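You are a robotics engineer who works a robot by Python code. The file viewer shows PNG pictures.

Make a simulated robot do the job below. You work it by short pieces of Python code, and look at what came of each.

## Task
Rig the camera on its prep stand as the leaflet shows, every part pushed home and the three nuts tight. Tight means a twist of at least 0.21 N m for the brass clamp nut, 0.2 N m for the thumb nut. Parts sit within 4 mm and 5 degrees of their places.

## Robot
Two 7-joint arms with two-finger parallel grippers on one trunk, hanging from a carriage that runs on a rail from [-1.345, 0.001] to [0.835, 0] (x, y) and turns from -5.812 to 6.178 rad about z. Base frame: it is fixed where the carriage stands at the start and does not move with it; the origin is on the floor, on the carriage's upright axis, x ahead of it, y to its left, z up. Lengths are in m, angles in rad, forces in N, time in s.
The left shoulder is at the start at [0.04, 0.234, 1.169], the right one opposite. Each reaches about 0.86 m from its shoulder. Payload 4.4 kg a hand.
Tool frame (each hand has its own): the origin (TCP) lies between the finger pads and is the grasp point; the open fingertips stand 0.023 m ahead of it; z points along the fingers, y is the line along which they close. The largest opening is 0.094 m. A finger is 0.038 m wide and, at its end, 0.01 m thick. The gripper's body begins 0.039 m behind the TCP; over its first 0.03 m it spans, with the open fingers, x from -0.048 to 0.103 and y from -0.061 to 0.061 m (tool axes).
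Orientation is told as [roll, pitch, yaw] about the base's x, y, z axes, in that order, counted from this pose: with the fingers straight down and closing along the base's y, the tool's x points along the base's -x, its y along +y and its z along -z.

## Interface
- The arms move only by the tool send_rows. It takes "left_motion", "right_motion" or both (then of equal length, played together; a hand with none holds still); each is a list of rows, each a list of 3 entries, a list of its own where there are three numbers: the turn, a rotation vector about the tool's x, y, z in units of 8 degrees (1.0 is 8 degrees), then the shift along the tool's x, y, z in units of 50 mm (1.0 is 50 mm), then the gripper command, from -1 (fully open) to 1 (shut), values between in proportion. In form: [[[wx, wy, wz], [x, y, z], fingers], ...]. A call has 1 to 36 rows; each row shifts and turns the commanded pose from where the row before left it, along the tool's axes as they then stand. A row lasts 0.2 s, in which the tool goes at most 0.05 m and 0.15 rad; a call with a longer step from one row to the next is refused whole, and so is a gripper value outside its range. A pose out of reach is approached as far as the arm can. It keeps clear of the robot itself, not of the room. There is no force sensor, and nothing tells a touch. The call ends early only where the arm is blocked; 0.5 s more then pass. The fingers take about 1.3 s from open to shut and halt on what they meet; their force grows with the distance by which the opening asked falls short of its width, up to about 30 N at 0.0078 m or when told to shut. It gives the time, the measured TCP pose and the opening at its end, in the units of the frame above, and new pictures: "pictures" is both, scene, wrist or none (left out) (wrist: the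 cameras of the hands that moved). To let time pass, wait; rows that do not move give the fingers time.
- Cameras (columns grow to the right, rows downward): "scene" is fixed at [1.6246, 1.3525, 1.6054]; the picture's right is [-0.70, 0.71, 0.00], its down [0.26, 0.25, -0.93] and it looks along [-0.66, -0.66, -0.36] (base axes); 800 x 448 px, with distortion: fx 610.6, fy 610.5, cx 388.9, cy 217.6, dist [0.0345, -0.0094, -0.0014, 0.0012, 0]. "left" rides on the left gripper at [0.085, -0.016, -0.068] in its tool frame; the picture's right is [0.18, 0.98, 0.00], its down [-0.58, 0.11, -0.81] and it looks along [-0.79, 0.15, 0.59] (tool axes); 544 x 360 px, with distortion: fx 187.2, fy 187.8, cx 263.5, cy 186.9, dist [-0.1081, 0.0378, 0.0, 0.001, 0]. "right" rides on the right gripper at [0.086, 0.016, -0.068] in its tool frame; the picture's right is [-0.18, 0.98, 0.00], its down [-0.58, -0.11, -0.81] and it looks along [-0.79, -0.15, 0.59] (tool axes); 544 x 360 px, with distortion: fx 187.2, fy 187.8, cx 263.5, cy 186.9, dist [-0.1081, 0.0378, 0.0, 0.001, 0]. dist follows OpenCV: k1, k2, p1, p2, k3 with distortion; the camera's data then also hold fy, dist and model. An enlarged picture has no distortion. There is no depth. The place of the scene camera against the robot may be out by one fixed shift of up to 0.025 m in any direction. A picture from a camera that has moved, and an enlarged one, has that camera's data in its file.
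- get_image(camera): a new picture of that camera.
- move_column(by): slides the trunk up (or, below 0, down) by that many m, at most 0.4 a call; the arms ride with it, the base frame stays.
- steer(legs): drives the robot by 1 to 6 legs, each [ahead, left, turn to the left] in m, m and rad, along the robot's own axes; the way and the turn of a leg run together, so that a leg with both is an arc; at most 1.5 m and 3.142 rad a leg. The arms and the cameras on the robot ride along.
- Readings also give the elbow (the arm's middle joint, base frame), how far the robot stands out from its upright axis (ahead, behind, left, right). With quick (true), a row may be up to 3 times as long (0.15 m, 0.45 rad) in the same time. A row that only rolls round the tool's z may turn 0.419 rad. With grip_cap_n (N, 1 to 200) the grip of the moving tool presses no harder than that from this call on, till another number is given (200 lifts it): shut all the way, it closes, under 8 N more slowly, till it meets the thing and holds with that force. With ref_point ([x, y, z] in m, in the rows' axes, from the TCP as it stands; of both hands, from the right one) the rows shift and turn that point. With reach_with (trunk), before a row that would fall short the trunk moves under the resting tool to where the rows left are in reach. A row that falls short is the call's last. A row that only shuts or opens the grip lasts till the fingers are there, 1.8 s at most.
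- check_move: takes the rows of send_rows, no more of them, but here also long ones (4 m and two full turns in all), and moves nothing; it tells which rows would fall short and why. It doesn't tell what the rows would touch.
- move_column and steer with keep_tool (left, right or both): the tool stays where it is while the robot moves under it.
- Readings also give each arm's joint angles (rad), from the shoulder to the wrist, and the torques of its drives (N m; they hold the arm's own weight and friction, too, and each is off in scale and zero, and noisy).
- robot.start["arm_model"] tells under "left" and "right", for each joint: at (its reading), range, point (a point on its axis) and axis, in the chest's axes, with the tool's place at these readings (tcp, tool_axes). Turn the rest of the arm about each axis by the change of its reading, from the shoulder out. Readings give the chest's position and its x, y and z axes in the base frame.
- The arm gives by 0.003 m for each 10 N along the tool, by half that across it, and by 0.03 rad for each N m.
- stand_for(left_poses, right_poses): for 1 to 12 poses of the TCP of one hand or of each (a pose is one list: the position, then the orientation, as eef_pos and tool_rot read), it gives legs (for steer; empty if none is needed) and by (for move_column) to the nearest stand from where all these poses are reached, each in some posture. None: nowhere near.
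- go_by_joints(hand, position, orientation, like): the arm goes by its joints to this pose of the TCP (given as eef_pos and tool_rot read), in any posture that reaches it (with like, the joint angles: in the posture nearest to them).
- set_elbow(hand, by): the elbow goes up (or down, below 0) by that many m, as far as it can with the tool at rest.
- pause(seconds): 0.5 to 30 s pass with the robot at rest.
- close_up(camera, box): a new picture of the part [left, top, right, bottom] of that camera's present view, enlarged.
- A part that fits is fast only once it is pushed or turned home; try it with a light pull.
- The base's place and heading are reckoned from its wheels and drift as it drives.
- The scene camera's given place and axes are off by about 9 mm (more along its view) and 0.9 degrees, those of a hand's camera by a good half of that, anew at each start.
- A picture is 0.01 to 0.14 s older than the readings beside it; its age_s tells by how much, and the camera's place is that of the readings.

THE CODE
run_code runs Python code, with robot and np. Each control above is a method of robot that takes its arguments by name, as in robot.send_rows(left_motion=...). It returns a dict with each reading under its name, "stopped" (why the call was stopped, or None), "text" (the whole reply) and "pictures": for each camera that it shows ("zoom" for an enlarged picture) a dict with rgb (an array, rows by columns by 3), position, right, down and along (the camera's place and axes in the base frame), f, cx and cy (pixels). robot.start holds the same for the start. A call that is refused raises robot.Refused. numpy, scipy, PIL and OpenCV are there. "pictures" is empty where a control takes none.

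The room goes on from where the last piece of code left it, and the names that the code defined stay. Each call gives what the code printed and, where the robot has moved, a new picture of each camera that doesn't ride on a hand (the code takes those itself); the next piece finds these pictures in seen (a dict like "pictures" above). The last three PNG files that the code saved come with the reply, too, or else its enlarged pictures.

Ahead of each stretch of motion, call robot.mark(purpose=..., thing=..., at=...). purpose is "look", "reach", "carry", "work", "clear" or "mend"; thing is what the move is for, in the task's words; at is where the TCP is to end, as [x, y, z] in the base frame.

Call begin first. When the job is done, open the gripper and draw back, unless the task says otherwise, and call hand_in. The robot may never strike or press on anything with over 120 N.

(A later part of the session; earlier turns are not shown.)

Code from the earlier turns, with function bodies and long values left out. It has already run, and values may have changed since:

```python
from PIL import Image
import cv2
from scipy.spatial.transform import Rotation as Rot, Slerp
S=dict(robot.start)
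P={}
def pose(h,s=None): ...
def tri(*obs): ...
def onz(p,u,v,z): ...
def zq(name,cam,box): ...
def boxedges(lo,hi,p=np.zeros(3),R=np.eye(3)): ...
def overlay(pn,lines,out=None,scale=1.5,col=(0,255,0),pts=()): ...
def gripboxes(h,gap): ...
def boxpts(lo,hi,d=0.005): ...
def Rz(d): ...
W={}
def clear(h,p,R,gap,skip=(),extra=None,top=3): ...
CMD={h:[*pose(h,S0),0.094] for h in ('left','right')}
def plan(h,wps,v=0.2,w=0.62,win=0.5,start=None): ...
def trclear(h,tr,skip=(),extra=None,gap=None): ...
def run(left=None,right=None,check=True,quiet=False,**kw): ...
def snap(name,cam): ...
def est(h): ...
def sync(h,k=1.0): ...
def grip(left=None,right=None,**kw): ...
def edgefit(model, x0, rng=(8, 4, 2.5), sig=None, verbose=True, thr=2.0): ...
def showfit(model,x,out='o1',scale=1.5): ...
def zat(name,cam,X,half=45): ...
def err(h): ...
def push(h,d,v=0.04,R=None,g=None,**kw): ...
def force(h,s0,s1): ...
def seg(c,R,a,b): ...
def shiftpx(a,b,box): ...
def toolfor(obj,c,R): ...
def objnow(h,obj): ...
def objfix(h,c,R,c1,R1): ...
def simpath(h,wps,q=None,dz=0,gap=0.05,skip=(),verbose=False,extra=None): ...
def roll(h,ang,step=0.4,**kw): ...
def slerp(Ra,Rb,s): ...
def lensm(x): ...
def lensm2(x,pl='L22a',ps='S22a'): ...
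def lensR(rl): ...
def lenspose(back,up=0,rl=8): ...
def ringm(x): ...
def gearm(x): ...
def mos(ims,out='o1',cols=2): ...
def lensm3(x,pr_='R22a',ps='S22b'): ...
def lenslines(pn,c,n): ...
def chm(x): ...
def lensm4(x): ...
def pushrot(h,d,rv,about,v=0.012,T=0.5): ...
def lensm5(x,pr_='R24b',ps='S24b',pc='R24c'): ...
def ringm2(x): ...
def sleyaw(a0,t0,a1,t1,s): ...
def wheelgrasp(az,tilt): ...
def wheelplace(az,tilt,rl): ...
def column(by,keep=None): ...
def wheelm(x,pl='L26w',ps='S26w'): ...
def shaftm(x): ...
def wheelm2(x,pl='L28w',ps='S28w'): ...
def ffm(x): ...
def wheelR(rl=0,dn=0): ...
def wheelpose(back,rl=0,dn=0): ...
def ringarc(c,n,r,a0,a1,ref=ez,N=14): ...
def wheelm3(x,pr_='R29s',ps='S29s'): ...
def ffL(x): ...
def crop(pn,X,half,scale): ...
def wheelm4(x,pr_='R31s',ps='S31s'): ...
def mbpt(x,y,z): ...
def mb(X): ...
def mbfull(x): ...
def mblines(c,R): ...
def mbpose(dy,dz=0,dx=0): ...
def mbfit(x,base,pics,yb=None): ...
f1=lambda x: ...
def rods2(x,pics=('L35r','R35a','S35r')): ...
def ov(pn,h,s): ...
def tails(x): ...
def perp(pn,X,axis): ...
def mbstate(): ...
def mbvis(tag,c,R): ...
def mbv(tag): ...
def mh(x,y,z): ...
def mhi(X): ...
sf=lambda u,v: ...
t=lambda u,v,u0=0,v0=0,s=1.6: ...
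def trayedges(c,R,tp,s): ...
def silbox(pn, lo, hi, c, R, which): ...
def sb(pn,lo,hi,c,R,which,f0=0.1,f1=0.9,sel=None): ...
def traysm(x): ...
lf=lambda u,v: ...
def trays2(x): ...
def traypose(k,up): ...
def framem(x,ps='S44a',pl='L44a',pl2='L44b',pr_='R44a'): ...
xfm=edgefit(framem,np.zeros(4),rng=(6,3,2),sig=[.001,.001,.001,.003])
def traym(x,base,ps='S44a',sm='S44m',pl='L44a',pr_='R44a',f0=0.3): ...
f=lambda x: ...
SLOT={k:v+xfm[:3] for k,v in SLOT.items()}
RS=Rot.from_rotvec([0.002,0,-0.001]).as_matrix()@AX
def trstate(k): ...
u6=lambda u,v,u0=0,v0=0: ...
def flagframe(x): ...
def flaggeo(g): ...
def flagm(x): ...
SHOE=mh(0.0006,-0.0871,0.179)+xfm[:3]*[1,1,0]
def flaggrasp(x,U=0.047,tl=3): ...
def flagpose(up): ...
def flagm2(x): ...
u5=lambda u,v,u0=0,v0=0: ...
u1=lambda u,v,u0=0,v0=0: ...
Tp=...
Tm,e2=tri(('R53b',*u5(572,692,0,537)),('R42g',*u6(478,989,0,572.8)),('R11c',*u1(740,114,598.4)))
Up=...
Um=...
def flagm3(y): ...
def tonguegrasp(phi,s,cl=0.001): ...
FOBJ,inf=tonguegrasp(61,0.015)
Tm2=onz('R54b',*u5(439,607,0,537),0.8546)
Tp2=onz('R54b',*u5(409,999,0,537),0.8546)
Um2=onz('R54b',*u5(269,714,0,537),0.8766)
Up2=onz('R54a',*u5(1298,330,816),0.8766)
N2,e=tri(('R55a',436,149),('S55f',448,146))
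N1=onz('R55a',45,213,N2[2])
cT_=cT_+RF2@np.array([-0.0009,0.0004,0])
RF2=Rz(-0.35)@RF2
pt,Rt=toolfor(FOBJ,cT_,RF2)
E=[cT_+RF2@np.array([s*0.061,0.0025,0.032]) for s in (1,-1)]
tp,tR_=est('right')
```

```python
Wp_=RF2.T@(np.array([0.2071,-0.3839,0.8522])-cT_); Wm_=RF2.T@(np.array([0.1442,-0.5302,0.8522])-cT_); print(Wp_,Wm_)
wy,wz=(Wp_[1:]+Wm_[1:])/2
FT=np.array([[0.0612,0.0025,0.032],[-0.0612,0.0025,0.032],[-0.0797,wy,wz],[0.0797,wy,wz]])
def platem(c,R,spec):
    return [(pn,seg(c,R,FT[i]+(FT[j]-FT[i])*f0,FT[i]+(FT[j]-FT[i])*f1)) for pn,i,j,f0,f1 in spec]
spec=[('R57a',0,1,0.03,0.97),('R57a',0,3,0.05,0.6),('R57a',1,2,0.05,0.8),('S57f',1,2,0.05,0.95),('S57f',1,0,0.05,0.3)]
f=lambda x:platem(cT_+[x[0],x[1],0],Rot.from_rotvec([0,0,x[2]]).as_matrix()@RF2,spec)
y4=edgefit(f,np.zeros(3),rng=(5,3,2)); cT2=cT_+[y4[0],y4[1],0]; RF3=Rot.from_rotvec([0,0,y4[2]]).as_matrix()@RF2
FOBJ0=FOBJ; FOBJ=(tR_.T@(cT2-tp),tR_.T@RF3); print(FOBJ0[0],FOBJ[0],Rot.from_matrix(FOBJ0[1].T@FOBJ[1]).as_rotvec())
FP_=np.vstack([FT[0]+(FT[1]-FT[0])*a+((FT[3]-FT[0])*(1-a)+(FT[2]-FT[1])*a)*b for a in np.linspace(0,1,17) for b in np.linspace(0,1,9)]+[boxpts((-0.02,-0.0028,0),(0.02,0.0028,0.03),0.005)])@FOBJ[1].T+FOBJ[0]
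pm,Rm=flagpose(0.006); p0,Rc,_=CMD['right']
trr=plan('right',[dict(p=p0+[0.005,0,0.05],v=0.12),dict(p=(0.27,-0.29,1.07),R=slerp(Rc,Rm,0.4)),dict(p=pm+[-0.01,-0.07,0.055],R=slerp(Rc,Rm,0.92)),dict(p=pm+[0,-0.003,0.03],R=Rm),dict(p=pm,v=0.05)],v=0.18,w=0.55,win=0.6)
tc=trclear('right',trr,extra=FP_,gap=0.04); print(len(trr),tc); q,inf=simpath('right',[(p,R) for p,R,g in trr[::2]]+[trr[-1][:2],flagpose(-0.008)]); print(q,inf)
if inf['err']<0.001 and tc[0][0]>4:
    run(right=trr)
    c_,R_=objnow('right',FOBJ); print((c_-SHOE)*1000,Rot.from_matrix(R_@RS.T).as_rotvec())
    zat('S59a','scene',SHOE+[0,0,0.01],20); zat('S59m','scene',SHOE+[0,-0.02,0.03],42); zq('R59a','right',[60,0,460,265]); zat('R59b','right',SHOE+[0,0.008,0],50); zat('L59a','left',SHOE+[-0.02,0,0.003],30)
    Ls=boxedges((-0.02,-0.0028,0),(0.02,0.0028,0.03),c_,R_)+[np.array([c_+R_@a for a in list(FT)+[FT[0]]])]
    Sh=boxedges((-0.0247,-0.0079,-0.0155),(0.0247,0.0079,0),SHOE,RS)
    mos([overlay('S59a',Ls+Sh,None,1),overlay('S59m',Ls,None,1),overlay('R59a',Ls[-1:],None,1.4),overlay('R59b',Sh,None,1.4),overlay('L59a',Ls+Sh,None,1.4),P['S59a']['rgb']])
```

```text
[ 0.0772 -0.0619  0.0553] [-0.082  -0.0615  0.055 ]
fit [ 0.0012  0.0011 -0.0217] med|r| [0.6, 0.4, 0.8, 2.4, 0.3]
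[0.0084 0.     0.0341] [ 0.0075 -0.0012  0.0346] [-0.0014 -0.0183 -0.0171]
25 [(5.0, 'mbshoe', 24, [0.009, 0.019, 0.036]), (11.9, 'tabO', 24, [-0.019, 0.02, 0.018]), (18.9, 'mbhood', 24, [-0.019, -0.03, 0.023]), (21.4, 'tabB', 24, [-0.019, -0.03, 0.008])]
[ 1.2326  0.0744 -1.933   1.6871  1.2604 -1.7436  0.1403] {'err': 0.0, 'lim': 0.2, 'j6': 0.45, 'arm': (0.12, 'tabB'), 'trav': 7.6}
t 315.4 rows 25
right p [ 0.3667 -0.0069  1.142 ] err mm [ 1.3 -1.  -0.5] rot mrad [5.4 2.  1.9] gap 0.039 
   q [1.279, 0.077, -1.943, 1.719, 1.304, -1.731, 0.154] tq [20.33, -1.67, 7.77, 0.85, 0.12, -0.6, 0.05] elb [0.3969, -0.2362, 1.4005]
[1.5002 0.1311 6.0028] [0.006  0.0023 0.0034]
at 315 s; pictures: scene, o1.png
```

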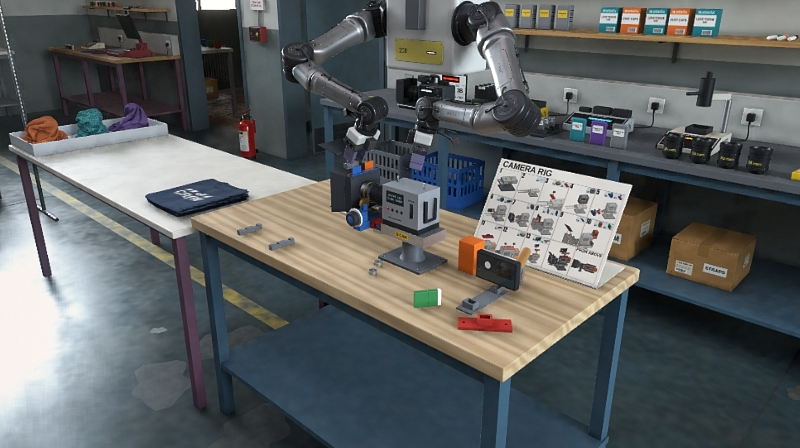

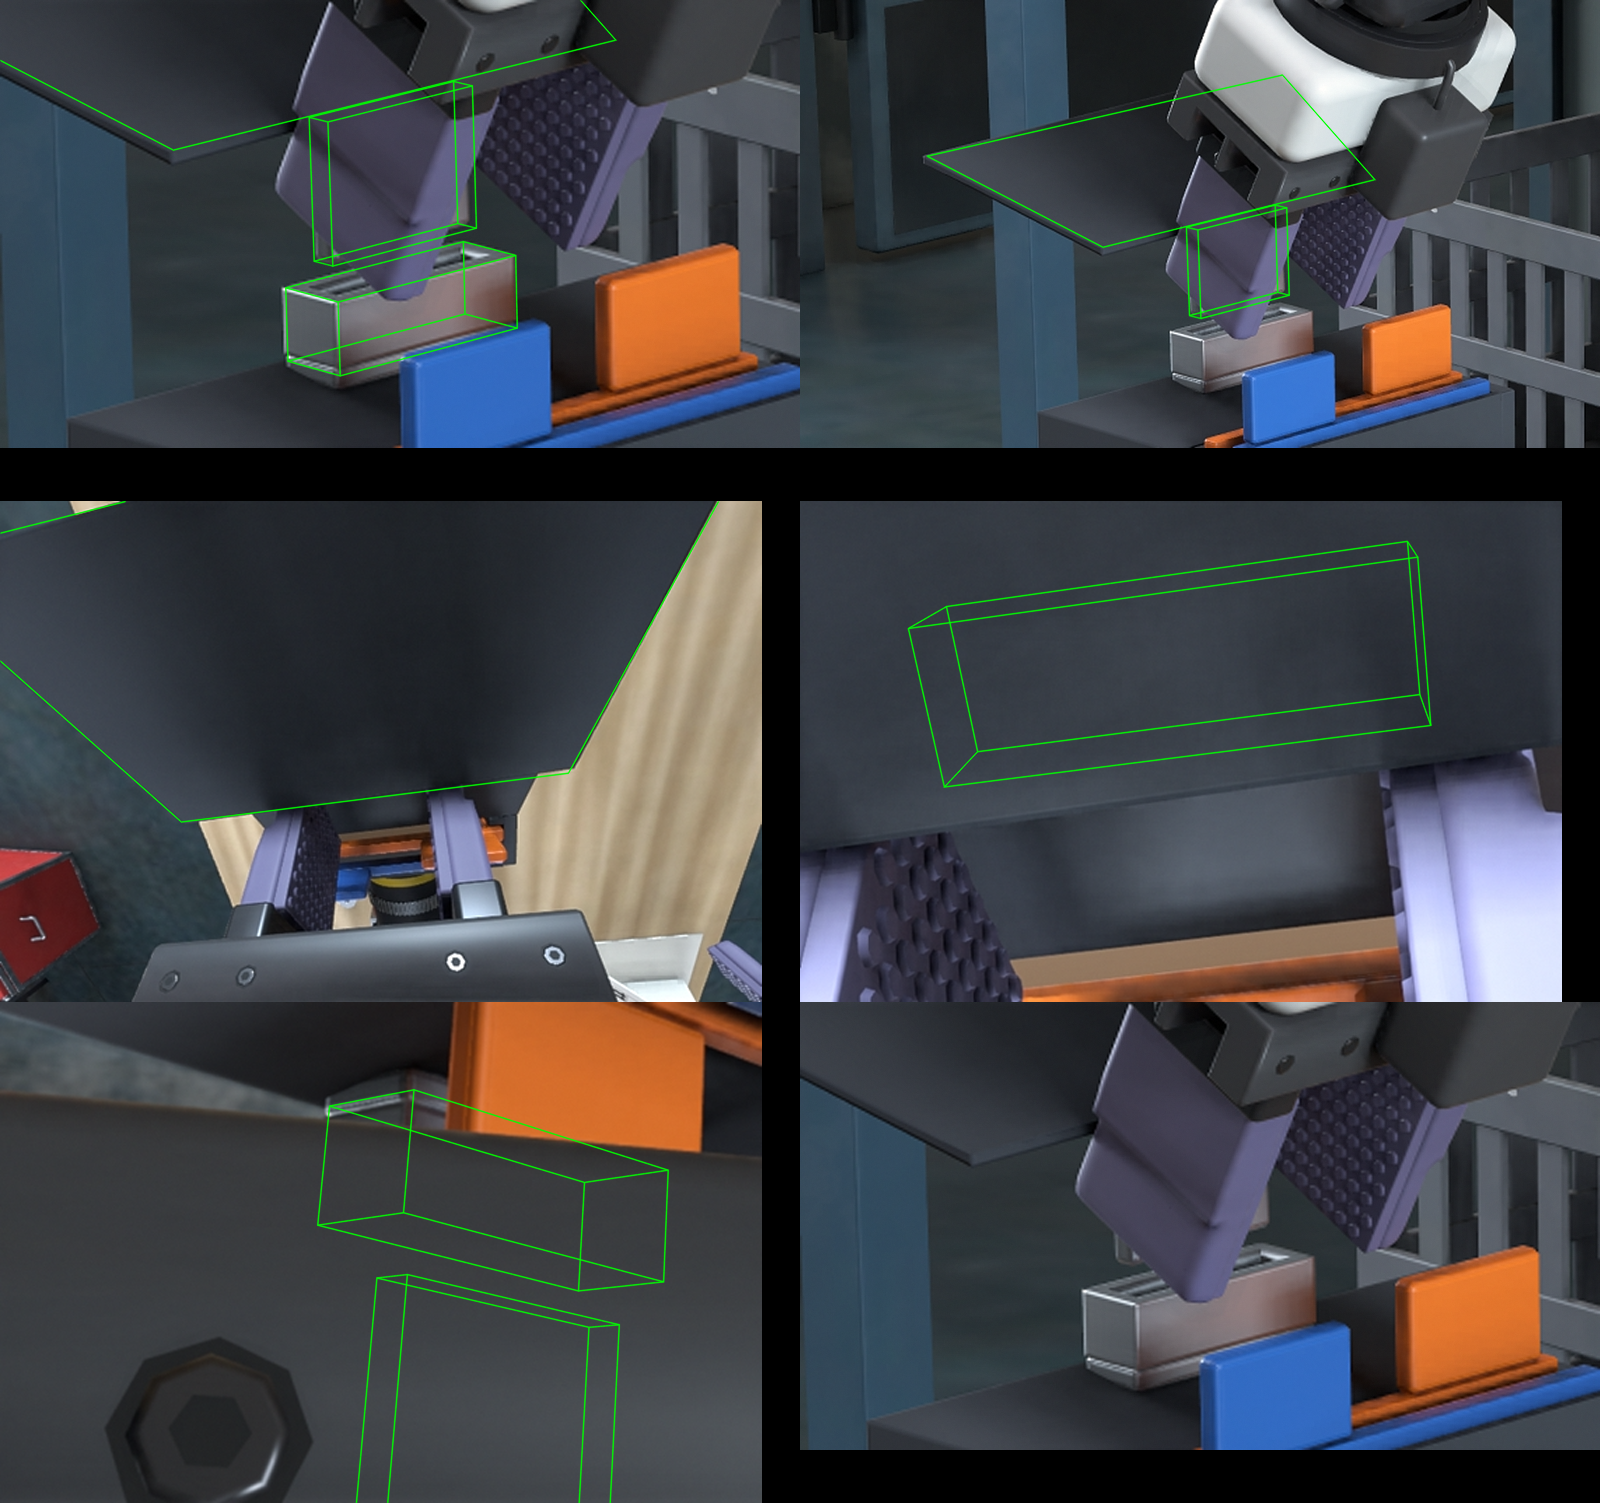

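```python
tp,tR_=est('right')
# pads force the flag's x axis onto the closing line
Rin=FOBJ0[1]; cin=FOBJ[0]*[1,0,1]
spec=[('R59a',0,1,0.05,0.12),('R59a',0,1,0.38,0.62),('R59a',0,1,0.92,0.99),('R59a',1,2,0.05,0.8),('R59a',0,3,0.1,0.6),('S59m',3,0,0.05,0.95)]
def fl5(x):
    R=tR_@Rot.from_rotvec(x[3:6]).as_matrix()@Rin; c=tp+tR_@(cin+x[:3]); o=platem(c,R,spec[:5])
    o+=[('S59m',seg(c,R,FT[3]+(FT[0]-FT[3])*0.05-[0,0,0.003],FT[0]+(FT[3]-FT[0])*0.05-[0,0,0.003])),('S59a',seg(c,R,FT[0]-[0.003,0,0.003],FT[0]-[0.028,0,0.003]))]
    o+=[('S59a',seg(c,R,(0.0195,-0.0023,0.0015),(0.0195,-0.0023,0.006))),('S59a',seg(c,R,(-0.0195,0.0023,0.002),(-0.0195,0.0023,0.006)))]
    return o
x5=edgefit(fl5,np.zeros(6),rng=(8,4,2),sig=[.001,.0003,.001,.002,.01,.002]); showfit(fl5,x5,'o1',1.1)
cN=tp+tR_@(cin+x5[:3]); RN=tR_@Rot.from_rotvec(x5[3:6]).as_matrix()@Rin
print((cN-SHOE)*1000,Rot.from_matrix(RN@RS.T).as_rotvec())
zat('R59c','right',SLOT['O']+[0,0,0.005],75); Image.fromarray(overlay('R59c',boxedges((-0.0565,-0.003,0),(0.0565,0.003,0.0045),SLOT['O'],RS)+boxedges((-0.0515,-0.003,0.0045),(-0.0145,0.003,0.0285),SLOT['O'],RS)+[np.array([mh(0.06,-0.051,0.1555),mh(-0.06,-0.051,0.1555)])+xfm[:3]],None,2)).save('o2.png')
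```

```text
fit [ 0.0019 -0.0009 -0.001  -0.0011  0.0186 -0.0017] med|r| [0.2, 0.4, 0.1, 0.5, 1.1, 1.4, 0.1, 0.2, 0.0]
[ 1.2685 -1.1012  7.7805] [-0.0112  0.0221  0.0217]
at 315 s; pictures: o1.png, o2.png
```

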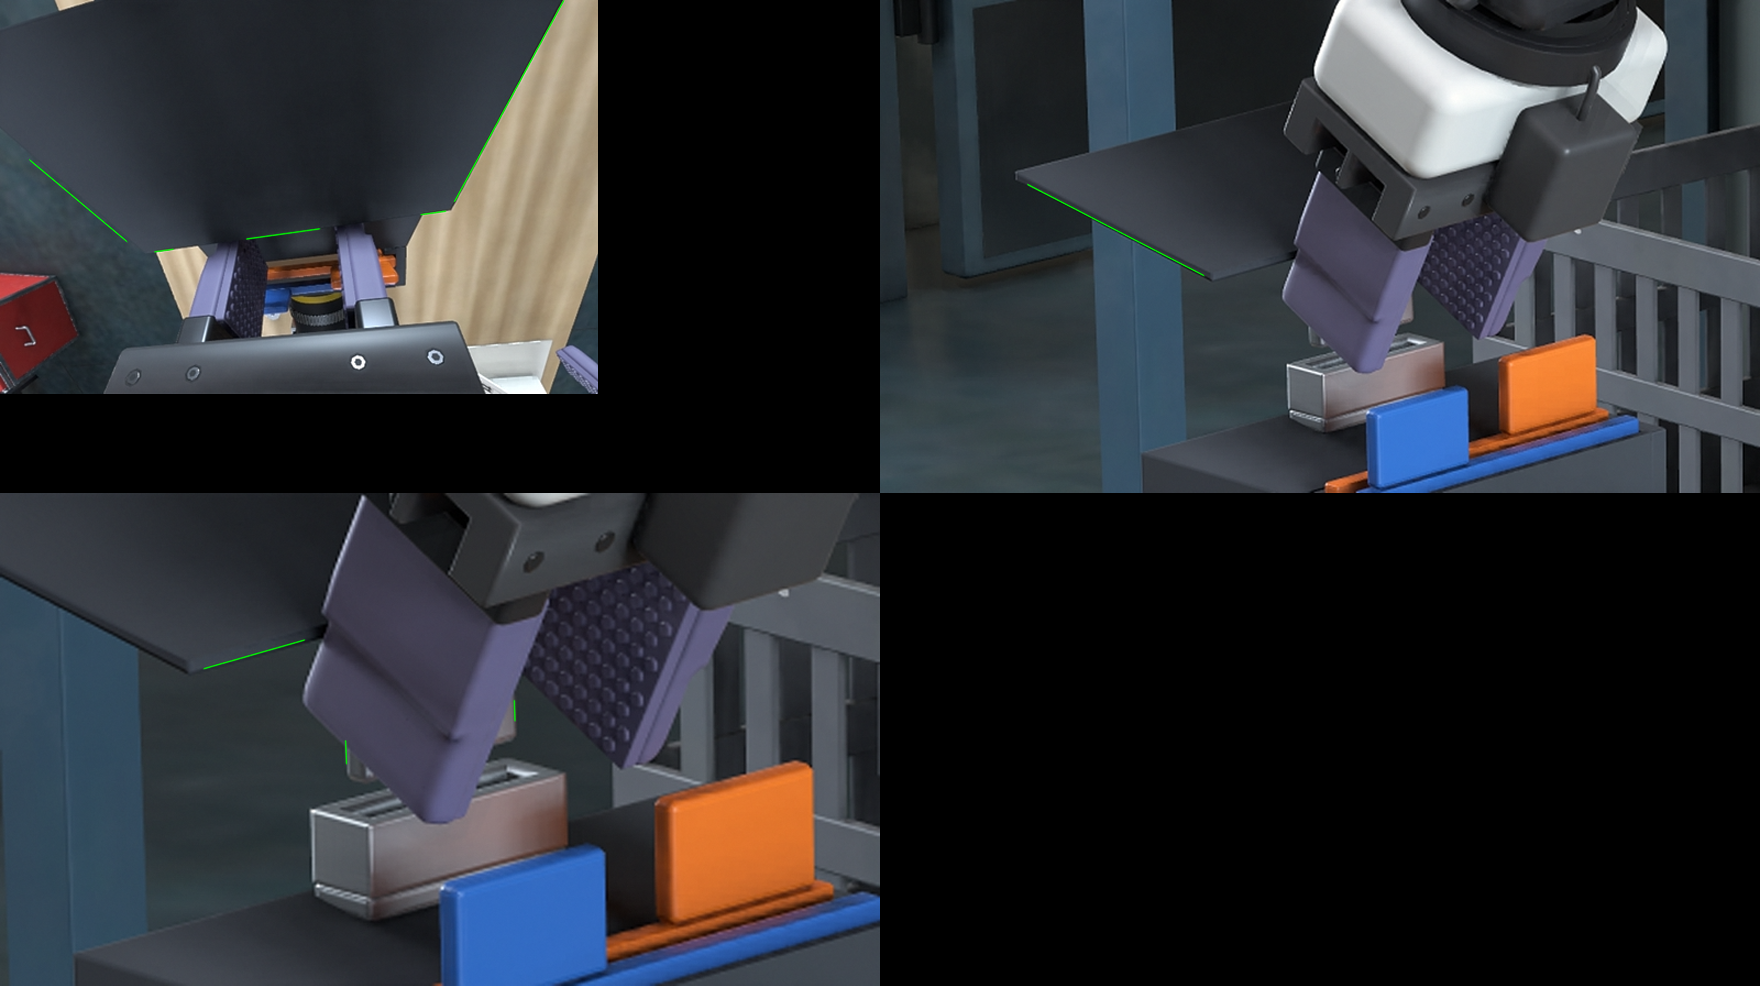

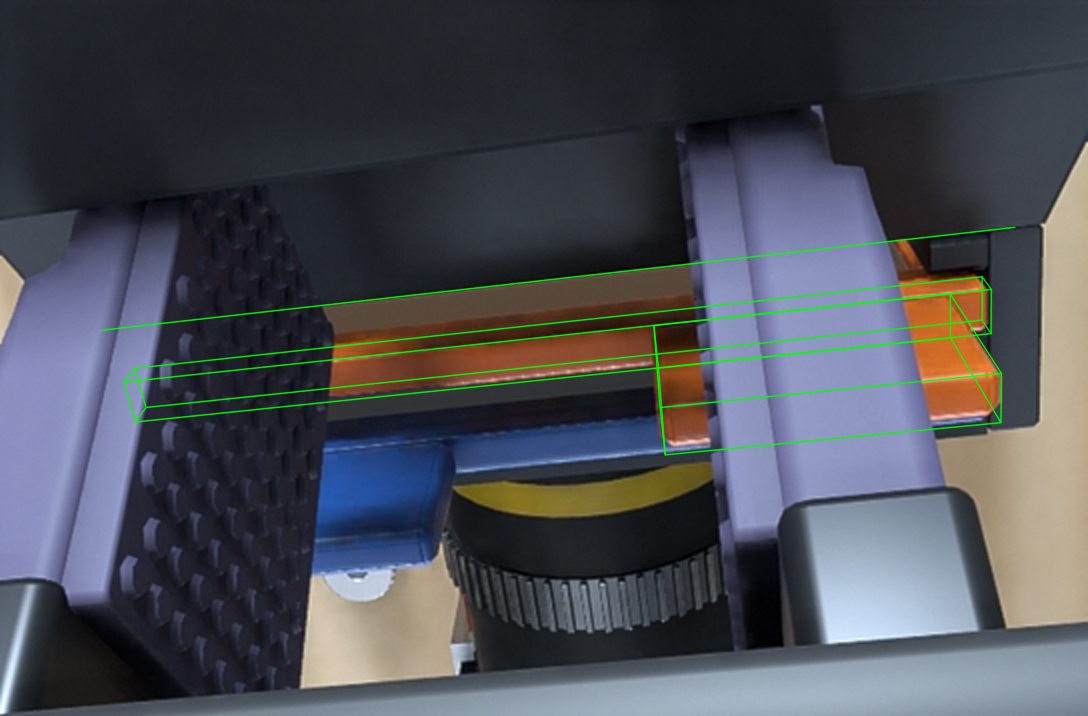

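```python
cN=SHOE+[0.0012,-0.0004,0.0066]; RN=Rot.from_rotvec([-0.005,0.021,0.021]).as_matrix()@RS
FOBJ=(tR_.T@(cN-tp),tR_.T@RN)
robot.mark(purpose='work',thing='flag',at=flagpose(-0.007)[0].tolist())
s0=dict(S); e0=err('right')
pa,Ra=objfix('right',cN,RN,SHOE+[0,0,0.003],RS)
run(right=plan('right',[dict(p=pa,R=Ra,T=0.5),dict(p=pa+[0,0,-0.0075],v=0.012)],win=0.3),quiet=True)
def flstate():
    c,R=objnow('right',FOBJ); print('flag',np.round((c-SHOE)*1000,1),'rot',np.round(Rot.from_matrix(R@RS.T).as_rotvec()*1000,1),'lag',np.round(err('right')-e0,1),'F',force('right',s0,S)); return c,R
flstate()
zq('S60a','scene',P['S59a']['box']); zq('R60a','right',[60,0,460,265]); mos([cv2.resize(P['S60a']['rgb'],None,fx=1.3,fy=1.3),cv2.resize(P['R60a']['rgb'],None,fx=1.4,fy=1.4)])
```

```text
flag [ 0.8  0.3 -3.8] rot [-4.1 -3.  -6.6] lag [0.9 0.4 0.6] F [-1.4 -1.  -0.3  0.1 -0.1  0.1]
at 317 s; pictures: scene
```

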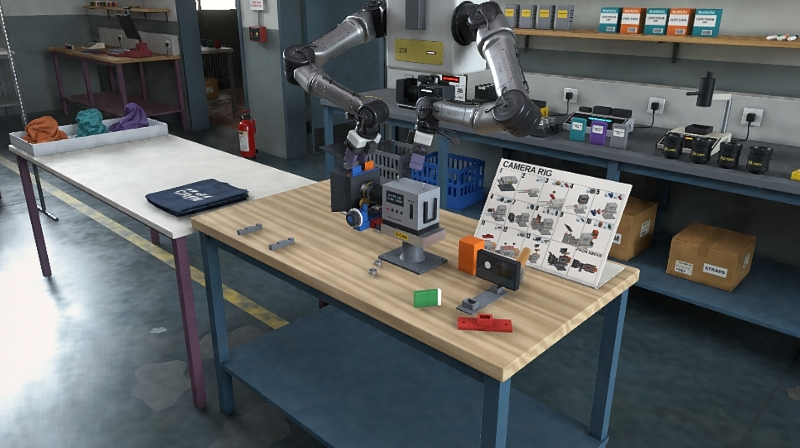

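```python
import inspect
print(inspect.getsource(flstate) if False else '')
print(P['S60a'].keys())
from PIL import Image
a=P['S60a']['rgb']; b=P['R60a']['rgb']
print(a.shape,b.shape)
Image.fromarray(a).save('v61_s.png'); Image.fromarray(b).resize((b.shape[1]*2,b.shape[0]*2)).save('v61_r.png')
print(flstate())
print(CMD)
```

```text
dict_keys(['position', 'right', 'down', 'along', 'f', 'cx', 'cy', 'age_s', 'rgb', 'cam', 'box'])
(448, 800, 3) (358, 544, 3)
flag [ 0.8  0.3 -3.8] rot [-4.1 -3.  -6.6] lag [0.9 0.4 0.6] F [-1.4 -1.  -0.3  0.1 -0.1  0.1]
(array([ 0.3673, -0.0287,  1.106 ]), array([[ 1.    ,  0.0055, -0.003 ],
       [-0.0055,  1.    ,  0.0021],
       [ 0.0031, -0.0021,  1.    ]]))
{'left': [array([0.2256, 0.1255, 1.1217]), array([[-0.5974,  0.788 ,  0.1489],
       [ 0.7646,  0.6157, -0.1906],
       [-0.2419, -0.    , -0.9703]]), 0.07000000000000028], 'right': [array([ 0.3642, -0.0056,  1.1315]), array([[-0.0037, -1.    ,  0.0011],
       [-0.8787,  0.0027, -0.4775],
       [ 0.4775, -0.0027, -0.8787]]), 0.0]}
at 317 s; pictures: v61_s.png, v61_r.png
```

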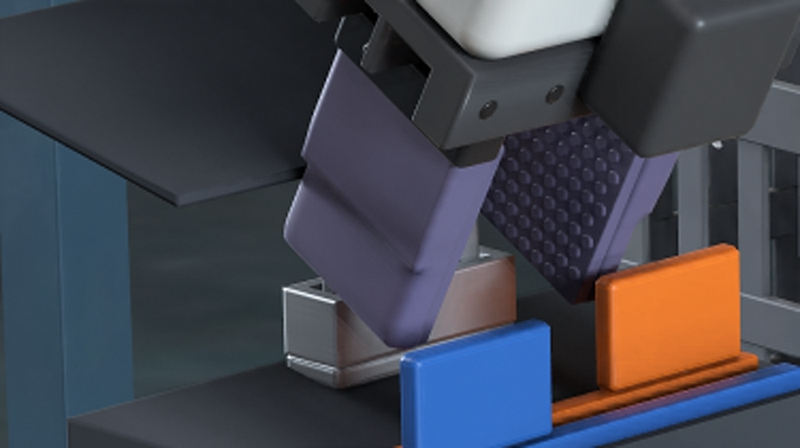

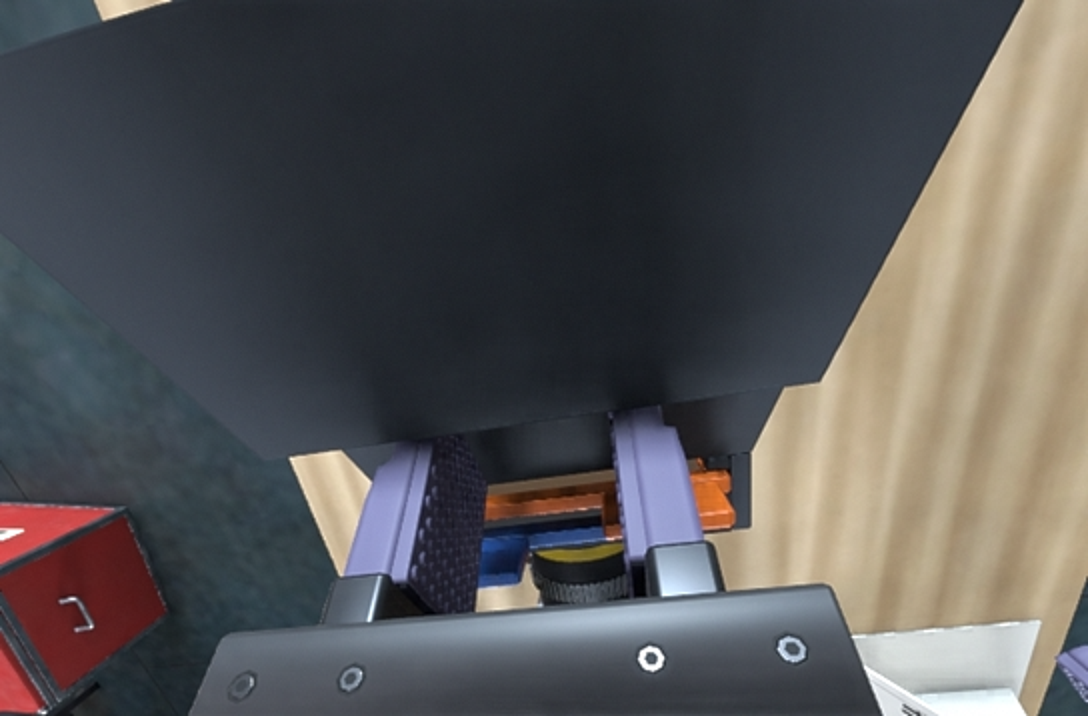

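```python
import inspect
p,R=pose('right')
for dz in (0,-0.002,-0.004,-0.006):
    print(dz, clear('right',p+np.array([0,0,dz]),R,0.039,top=4))
print(W['mbshoe'],W['tabO'],W['tabB'])
print(FOBJ)
print(gripboxes('right',0.039))
```

```text
0 [(3.1, 'mbshoe', [0.0, -0.024, 0.023]), (6.7, 'tabO', [-0.019, 0.03, 0.008]), (9.1, 'mbhood', [-0.019, 0.03, 0.023]), (16.8, 'tabB', [-0.02, -0.02, 0.0])]
-0.002 [(1.4, 'mbshoe', [0.005, 0.024, 0.023]), (5.7, 'tabO', [-0.019, 0.03, 0.003]), (7.1, 'mbhood', [-0.019, 0.03, 0.023]), (15.9, 'tabB', [-0.02, -0.02, 0.0])]
-0.004 [(-0.6, 'mbshoe', [0.005, 0.024, 0.023]), (4.5, 'tabO', [-0.02, 0.034, 0.0]), (5.1, 'mbhood', [-0.019, 0.03, 0.023]), (14.4, 'mbframe', [-0.019, 0.03, 0.023])]
-0.006 [(-1.3, 'mbshoe', [0.005, -0.02, 0.023]), (2.8, 'tabO', [-0.02, 0.034, 0.0]), (3.1, 'mbhood', [-0.019, 0.03, 0.023]), (12.8, 'mbframe', [-0.019, 0.03, 0.023])]
(array([-0.025, -0.095,  0.16 ]), array([ 0.025, -0.079,  0.18 ]), array([0.3657, 0.0585, 0.9308]), array([[ 1.    , -0.0021,  0.    ],
       [ 0.0021,  1.    ,  0.    ],
       [ 0.    ,  0.    ,  1.    ]])) (array([-0.052, -0.003,  0.   ]), array([-0.014,  0.003,  0.029]), array([0.3663, 0.0162, 1.0854]), array([[ 1.    , -0.0021,  0.    ],
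       [ 0.0021,  1.    ,  0.    ],
       [ 0.    ,  0.    ,  1.    ]])) (array([ 0.014, -0.003,  0.   ]), array([0.052, 0.003, 0.029]), array([0.3663, 0.0286, 1.0854]), array([[ 1.    , -0.0021,  0.    ],
       [ 0.0021,  1.    ,  0.    ],
       [ 0.    ,  0.    ,  1.    ]]))
(array([ 0.0082, -0.0008,  0.0343]), array([[-0.0005, -0.8806,  0.4739],
       [-1.    ,  0.0003, -0.0006],
       [ 0.0004, -0.4739, -0.8806]]))
[([-0.019, 0.0195, -0.002], [0.019, 0.0295, 0.023]), ([-0.019, -0.0295, -0.002], [0.019, -0.0195, 0.023]), ([-0.02, 0.0195, -0.045], [0.02, 0.0335, 0.0]), ([-0.02, -0.0335, -0.045], [0.02, -0.0195, 0.0]), ([-0.025, -0.047, -0.063], [0.025, 0.047, -0.039]), ([-0.026, -0.049, -0.097], [0.026, 0.049, -0.063]), ([-0.049, -0.017, -0.082], [-0.025, 0.017, -0.044]), ([0.075, -0.0019999999999999983, -0.095], [0.108, 0.034, -0.058]), ([0.03, 0.0, -0.115], [0.09, 0.024, -0.07]), ([-0.035, -0.035, -0.125], [0.035, 0.035, -0.097]), ([-0.045, -0.045, -0.2], [0.045, 0.045, -0.125])]
at 317 s; pictures: none, as the robot has not moved
```

```python
robot.mark(purpose='carry',thing='flag',at=[0.366,-0.007,1.129])
push('right',np.array([-0.0003,0,-0.0032]),v=0.015)
flstate()
zq('S61a','scene',P['S59a']['box'])
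Image.fromarray(P['S61a']['rgb']).save('v61_a.png')
```

```text
push [-0.3  0.  -3.2] lag change [-0.1 -0.9 -0.7] pos [ 0.3662 -0.0061  1.1284] gap 0.039 tq [20.49, -1.15, 7.01, 1.43, 0.31, -0.48, 0.04]
flag [ 0.6 -0.6 -7.7] rot [-3.5 -6.1 -4. ] lag [ 0.8 -0.5 -0. ] F [-1.3 -1.7 -0.4  0.2 -0.   0. ]
at 318 s; pictures: scene, v61_a.png
```

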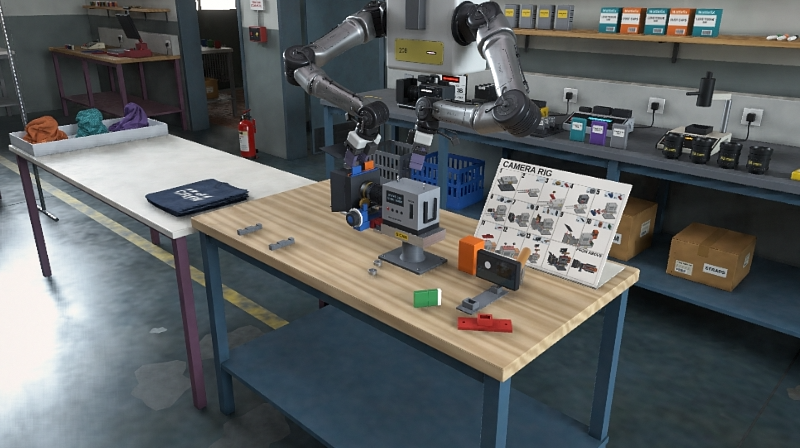

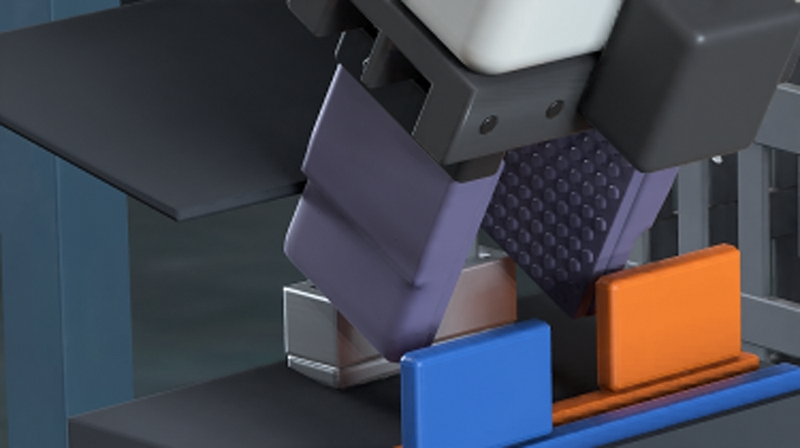

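```python
push('right',np.array([0,0,-0.0017]),v=0.012)
flstate()
zq('S61b','scene',P['S59a']['box'])
print(shiftpx('S61a','S61b',[280,280,340,390]),shiftpx('S61a','S61b',[20,80,260,230]))
Image.fromarray(P['S61b']['rgb']).save('v61_b.png')
```

```text
push [ 0.   0.  -1.7] lag change [ 0.6 -0.5  1. ] pos [ 0.3668 -0.0066  1.1277] gap 0.039 tq [20.0, -1.71, 7.19, 1.18, 0.15, -0.47, 0.05]
flag [ 1.1 -1.1 -8.4] rot [-3.8 -3.5 -5.4] lag [ 1.4 -1.   0.9] F [-0.9 -0.4 -1.1  0.1 -0.1  0.1]
[ 0.01 -0.01] [0.15 9.58]
at 319 s; pictures: scene, v61_b.png
```

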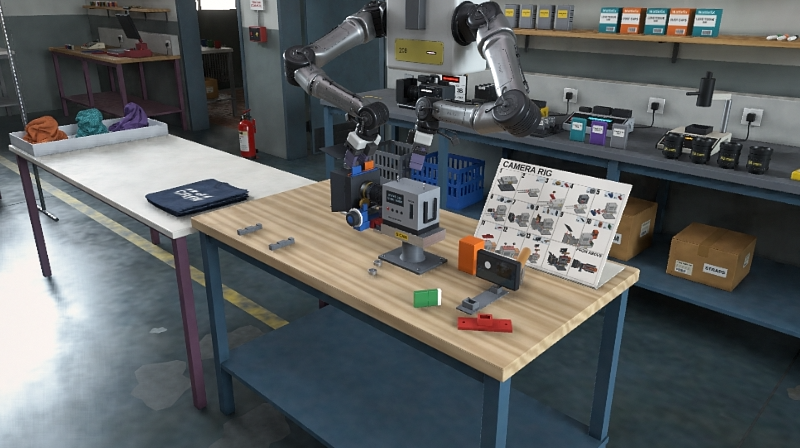

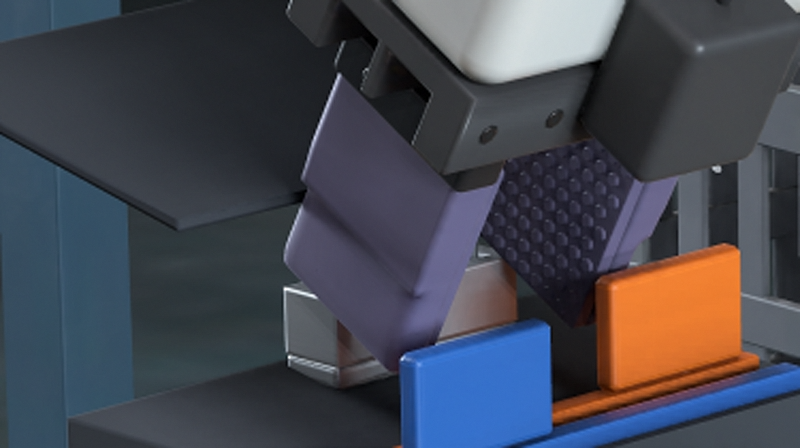

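```python
robot.mark(purpose='clear',thing='flag',at=[0.366,-0.007,1.128])
grip(right=0.047)
zq('S61c','scene',P['S59a']['box'])
print(shiftpx('S61b','S61c',[20,80,260,230]))
Image.fromarray(P['S61c']['rgb']).save('v61_c.png')
snap('R61c','right')
Image.fromarray(P['R61c']['rgb']).resize((1088,716)).save('v61_cr.png')
```

```text
grip t 319.6 None 0.0698 0.0472
[ 0.69 24.14]
at 320 s; pictures: scene, v61_c.png, R61c.png, v61_cr.png
```

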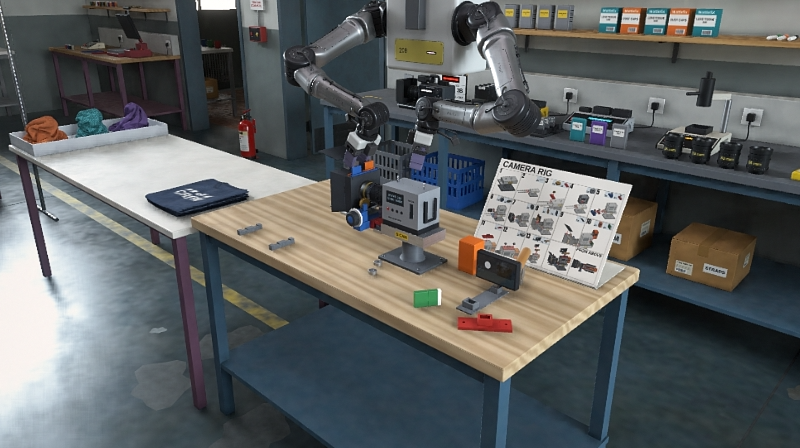

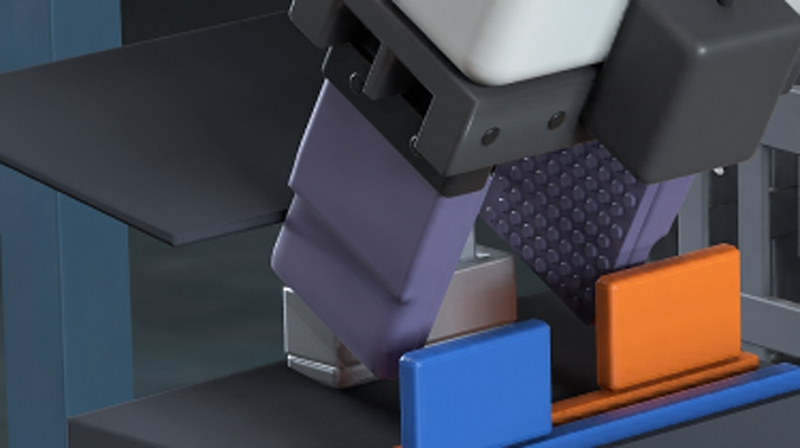

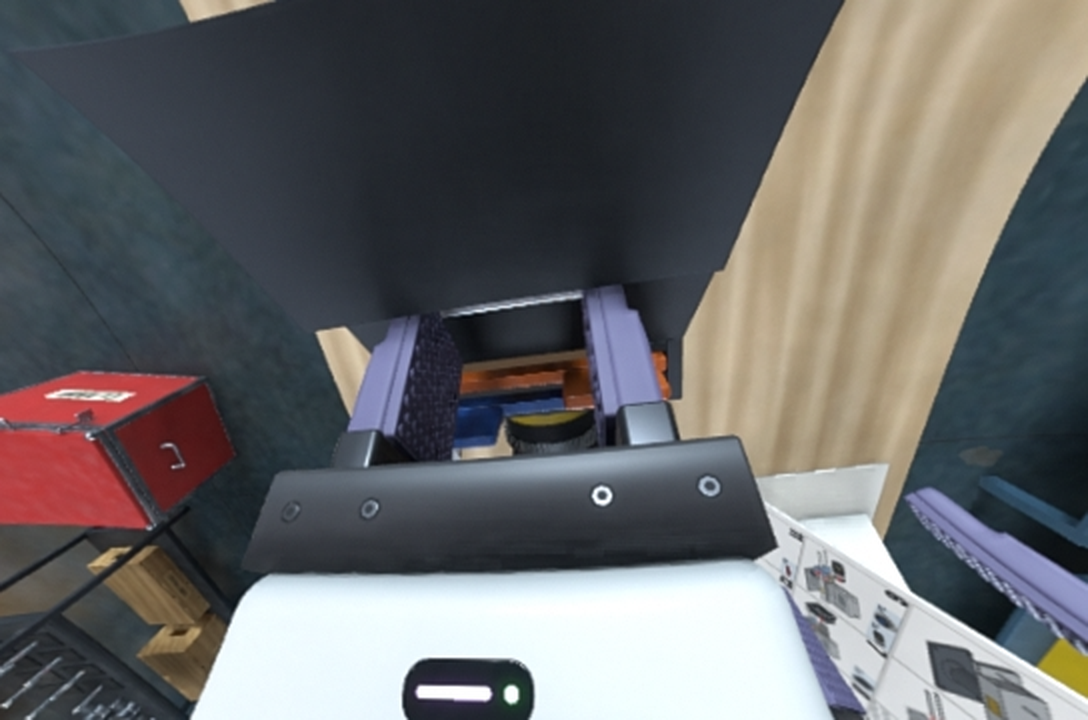

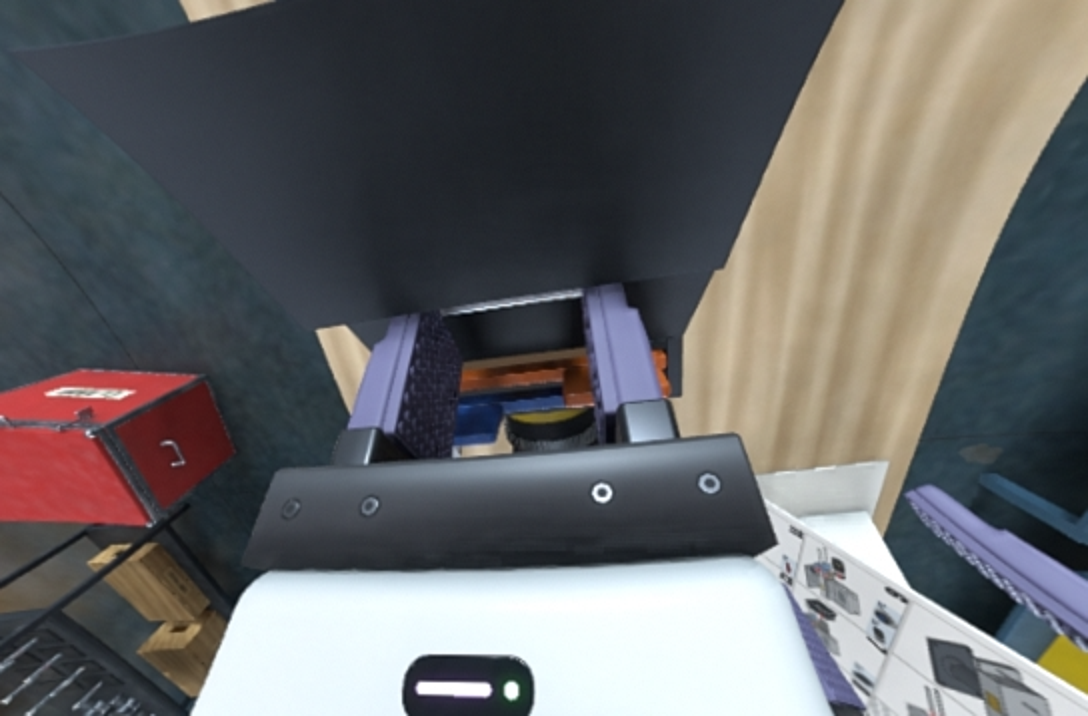

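```python
p,R=CMD['right'][0].copy(),CMD['right'][1].copy()
wps=[dict(p=p-0.002*R[:,0]-0.004*R[:,2],R=R,g=0.047,v=0.02),dict(p=p-0.0025*R[:,0]-0.021*R[:,2],R=R,g=0.047,v=0.04)]
tr=plan('right',wps,win=0.2)
print(trclear('right',tr))
robot.mark(purpose='clear',thing='flag',at=list(wps[-1]['p']))
run(right=tr)
zq('S61d','scene',P['S59a']['box'])
print(shiftpx('S61c','S61d',[20,80,260,250]))
Image.fromarray(P['S61d']['rgb']).save('v61_d.png')
```

```text
[(0.6, 'tabO', 4, [-0.019, 0.034, 0.023]), (0.9, 'mbshoe', 0, [0.005, -0.027, 0.023]), (4.3, 'mbhood', 0, [-0.019, 0.034, 0.023]), (11.4, 'tabB', 1, [-0.02, -0.024, 0.0])]
t 321.0 rows 5
right p [0.3657 0.0058 1.1433] err mm [ 1.8 -0.9 -0.5] rot mrad [ 2.7 -3.4 -2.7] gap 0.0472 
   q [1.283, 0.044, -1.944, 1.7, 1.311, -1.731, 0.197] tq [20.74, -1.17, 7.24, 1.27, 0.14, -0.47, 0.0] elb [0.3967, -0.2236, 1.4006]
[0.09 0.42]
at 321 s; pictures: scene, v61_d.png
```

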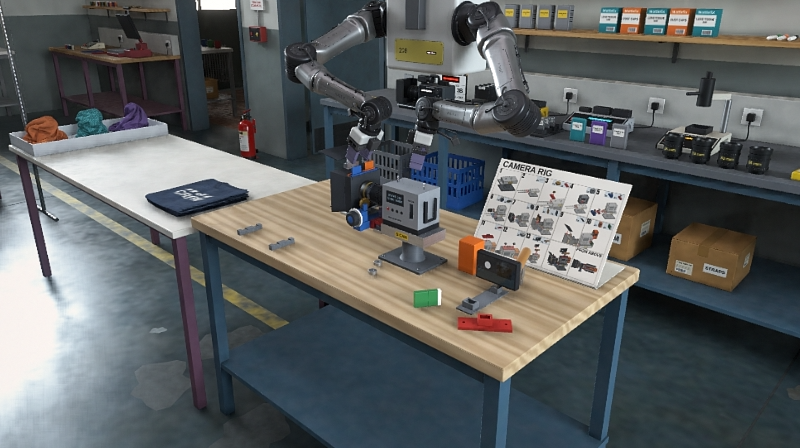

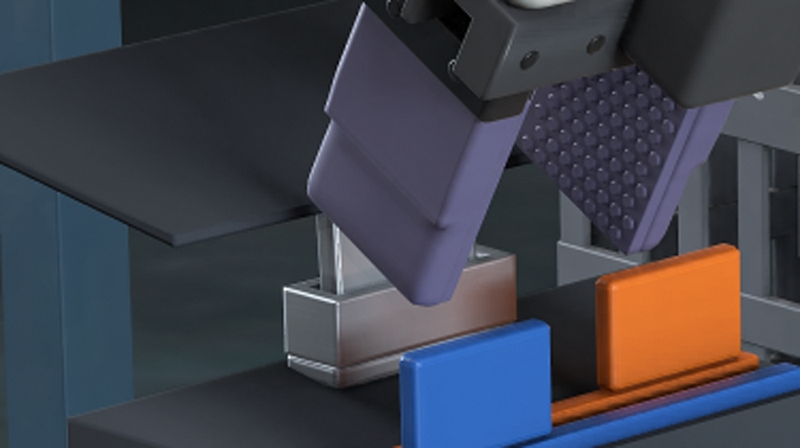

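```python
p,R=CMD['right'][0].copy(),CMD['right'][1].copy()
e=pose('right')[0]-p
def tp_(y,z): return np.array([0.3665,y,z])-e
wps=[dict(p=tp_(0.000,1.1500),R=R,g=0.047,v=0.04),dict(p=tp_(-0.010,1.152),R=R,g=0.047,v=0.04),dict(p=tp_(-0.010,1.1475),R=R,g=0.047,v=0.02)]
tr=plan('right',wps,win=0.2)
robot.mark(purpose='work',thing='flag',at=[0.3665,-0.010,1.144])
run(right=tr)
zq('S61e','scene',P['S59a']['box'])
print(shiftpx('S61d','S61e',[20,80,260,250]))
s0=S; 
push('right',np.array([0,0,-0.003]),v=0.012)
zq('S61f','scene',P['S59a']['box'])
print(shiftpx('S61d','S61f',[20,80,260,250]), force('right',s0,S))
Image.fromarray(np.vstack([P['S61e']['rgb'],P['S61f']['rgb']])).save('v61_e.png')
```

```text
t 322.3 rows 5
right p [ 0.3667 -0.0095  1.1481] err mm [ 2.  -0.4  0.1] rot mrad [ 2.7 -2.5 -4.2] gap 0.0472 
   q [1.293, 0.086, -1.944, 1.744, 1.306, -1.731, 0.199] tq [20.63, -1.51, 7.59, 0.71, 0.14, -0.46, 0.04] elb [0.3974, -0.2353, 1.4066]
[-6.48 -3.03]
push [ 0.  0. -3.] lag change [-1.  -1.2  0.9] pos [ 0.366  -0.01    1.1471] gap 0.0472 tq [20.86, -1.53, 7.64, 0.58, 0.11, -0.47, -0.04]
[-6.03 -2.79] [0. 0. 0. 0. 0. 0.]
at 323 s; pictures: scene, v61_e.png
```

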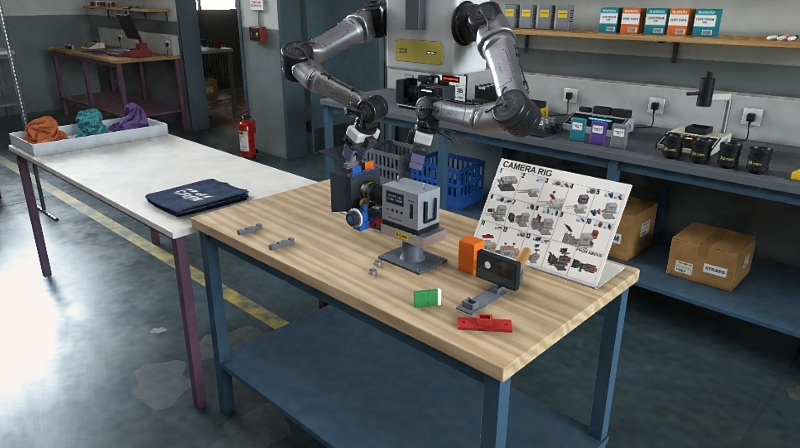

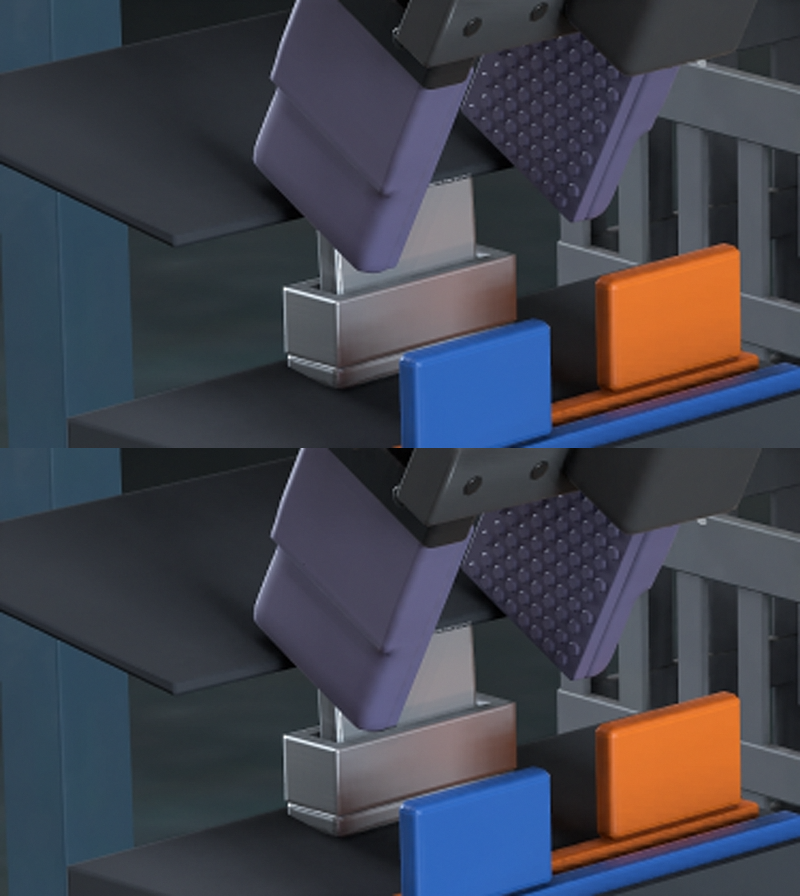

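```python
s0=dict(S)
push('right',np.array([0,0,-0.003]),v=0.012)
zq('S61g','scene',P['S59a']['box'])
print('plate',shiftpx('S61f','S61g',[60,170,215,260]),'finger',shiftpx('S61f','S61g',[520,60,660,220]),'shoe',shiftpx('S61f','S61g',[275,300,400,395]), force('right',s0,S))
Image.fromarray(np.vstack([P['S61f']['rgb'],P['S61g']['rgb']])).save('v61_g.png')
```

```text
push [ 0.  0. -3.] lag change [ 1.3  1.3 -0.6] pos [ 0.3673 -0.0087  1.1435] gap 0.0472 tq [19.88, -1.48, 6.34, 0.39, -0.06, -0.19, 0.02]
plate [-0.04  4.54] finger [ 0.52 14.24] shoe [-0.29  0.26] [-0.2 -0.1 -4.2 -0.  -0.1  0. ]
at 324 s; pictures: scene, v61_g.png
```

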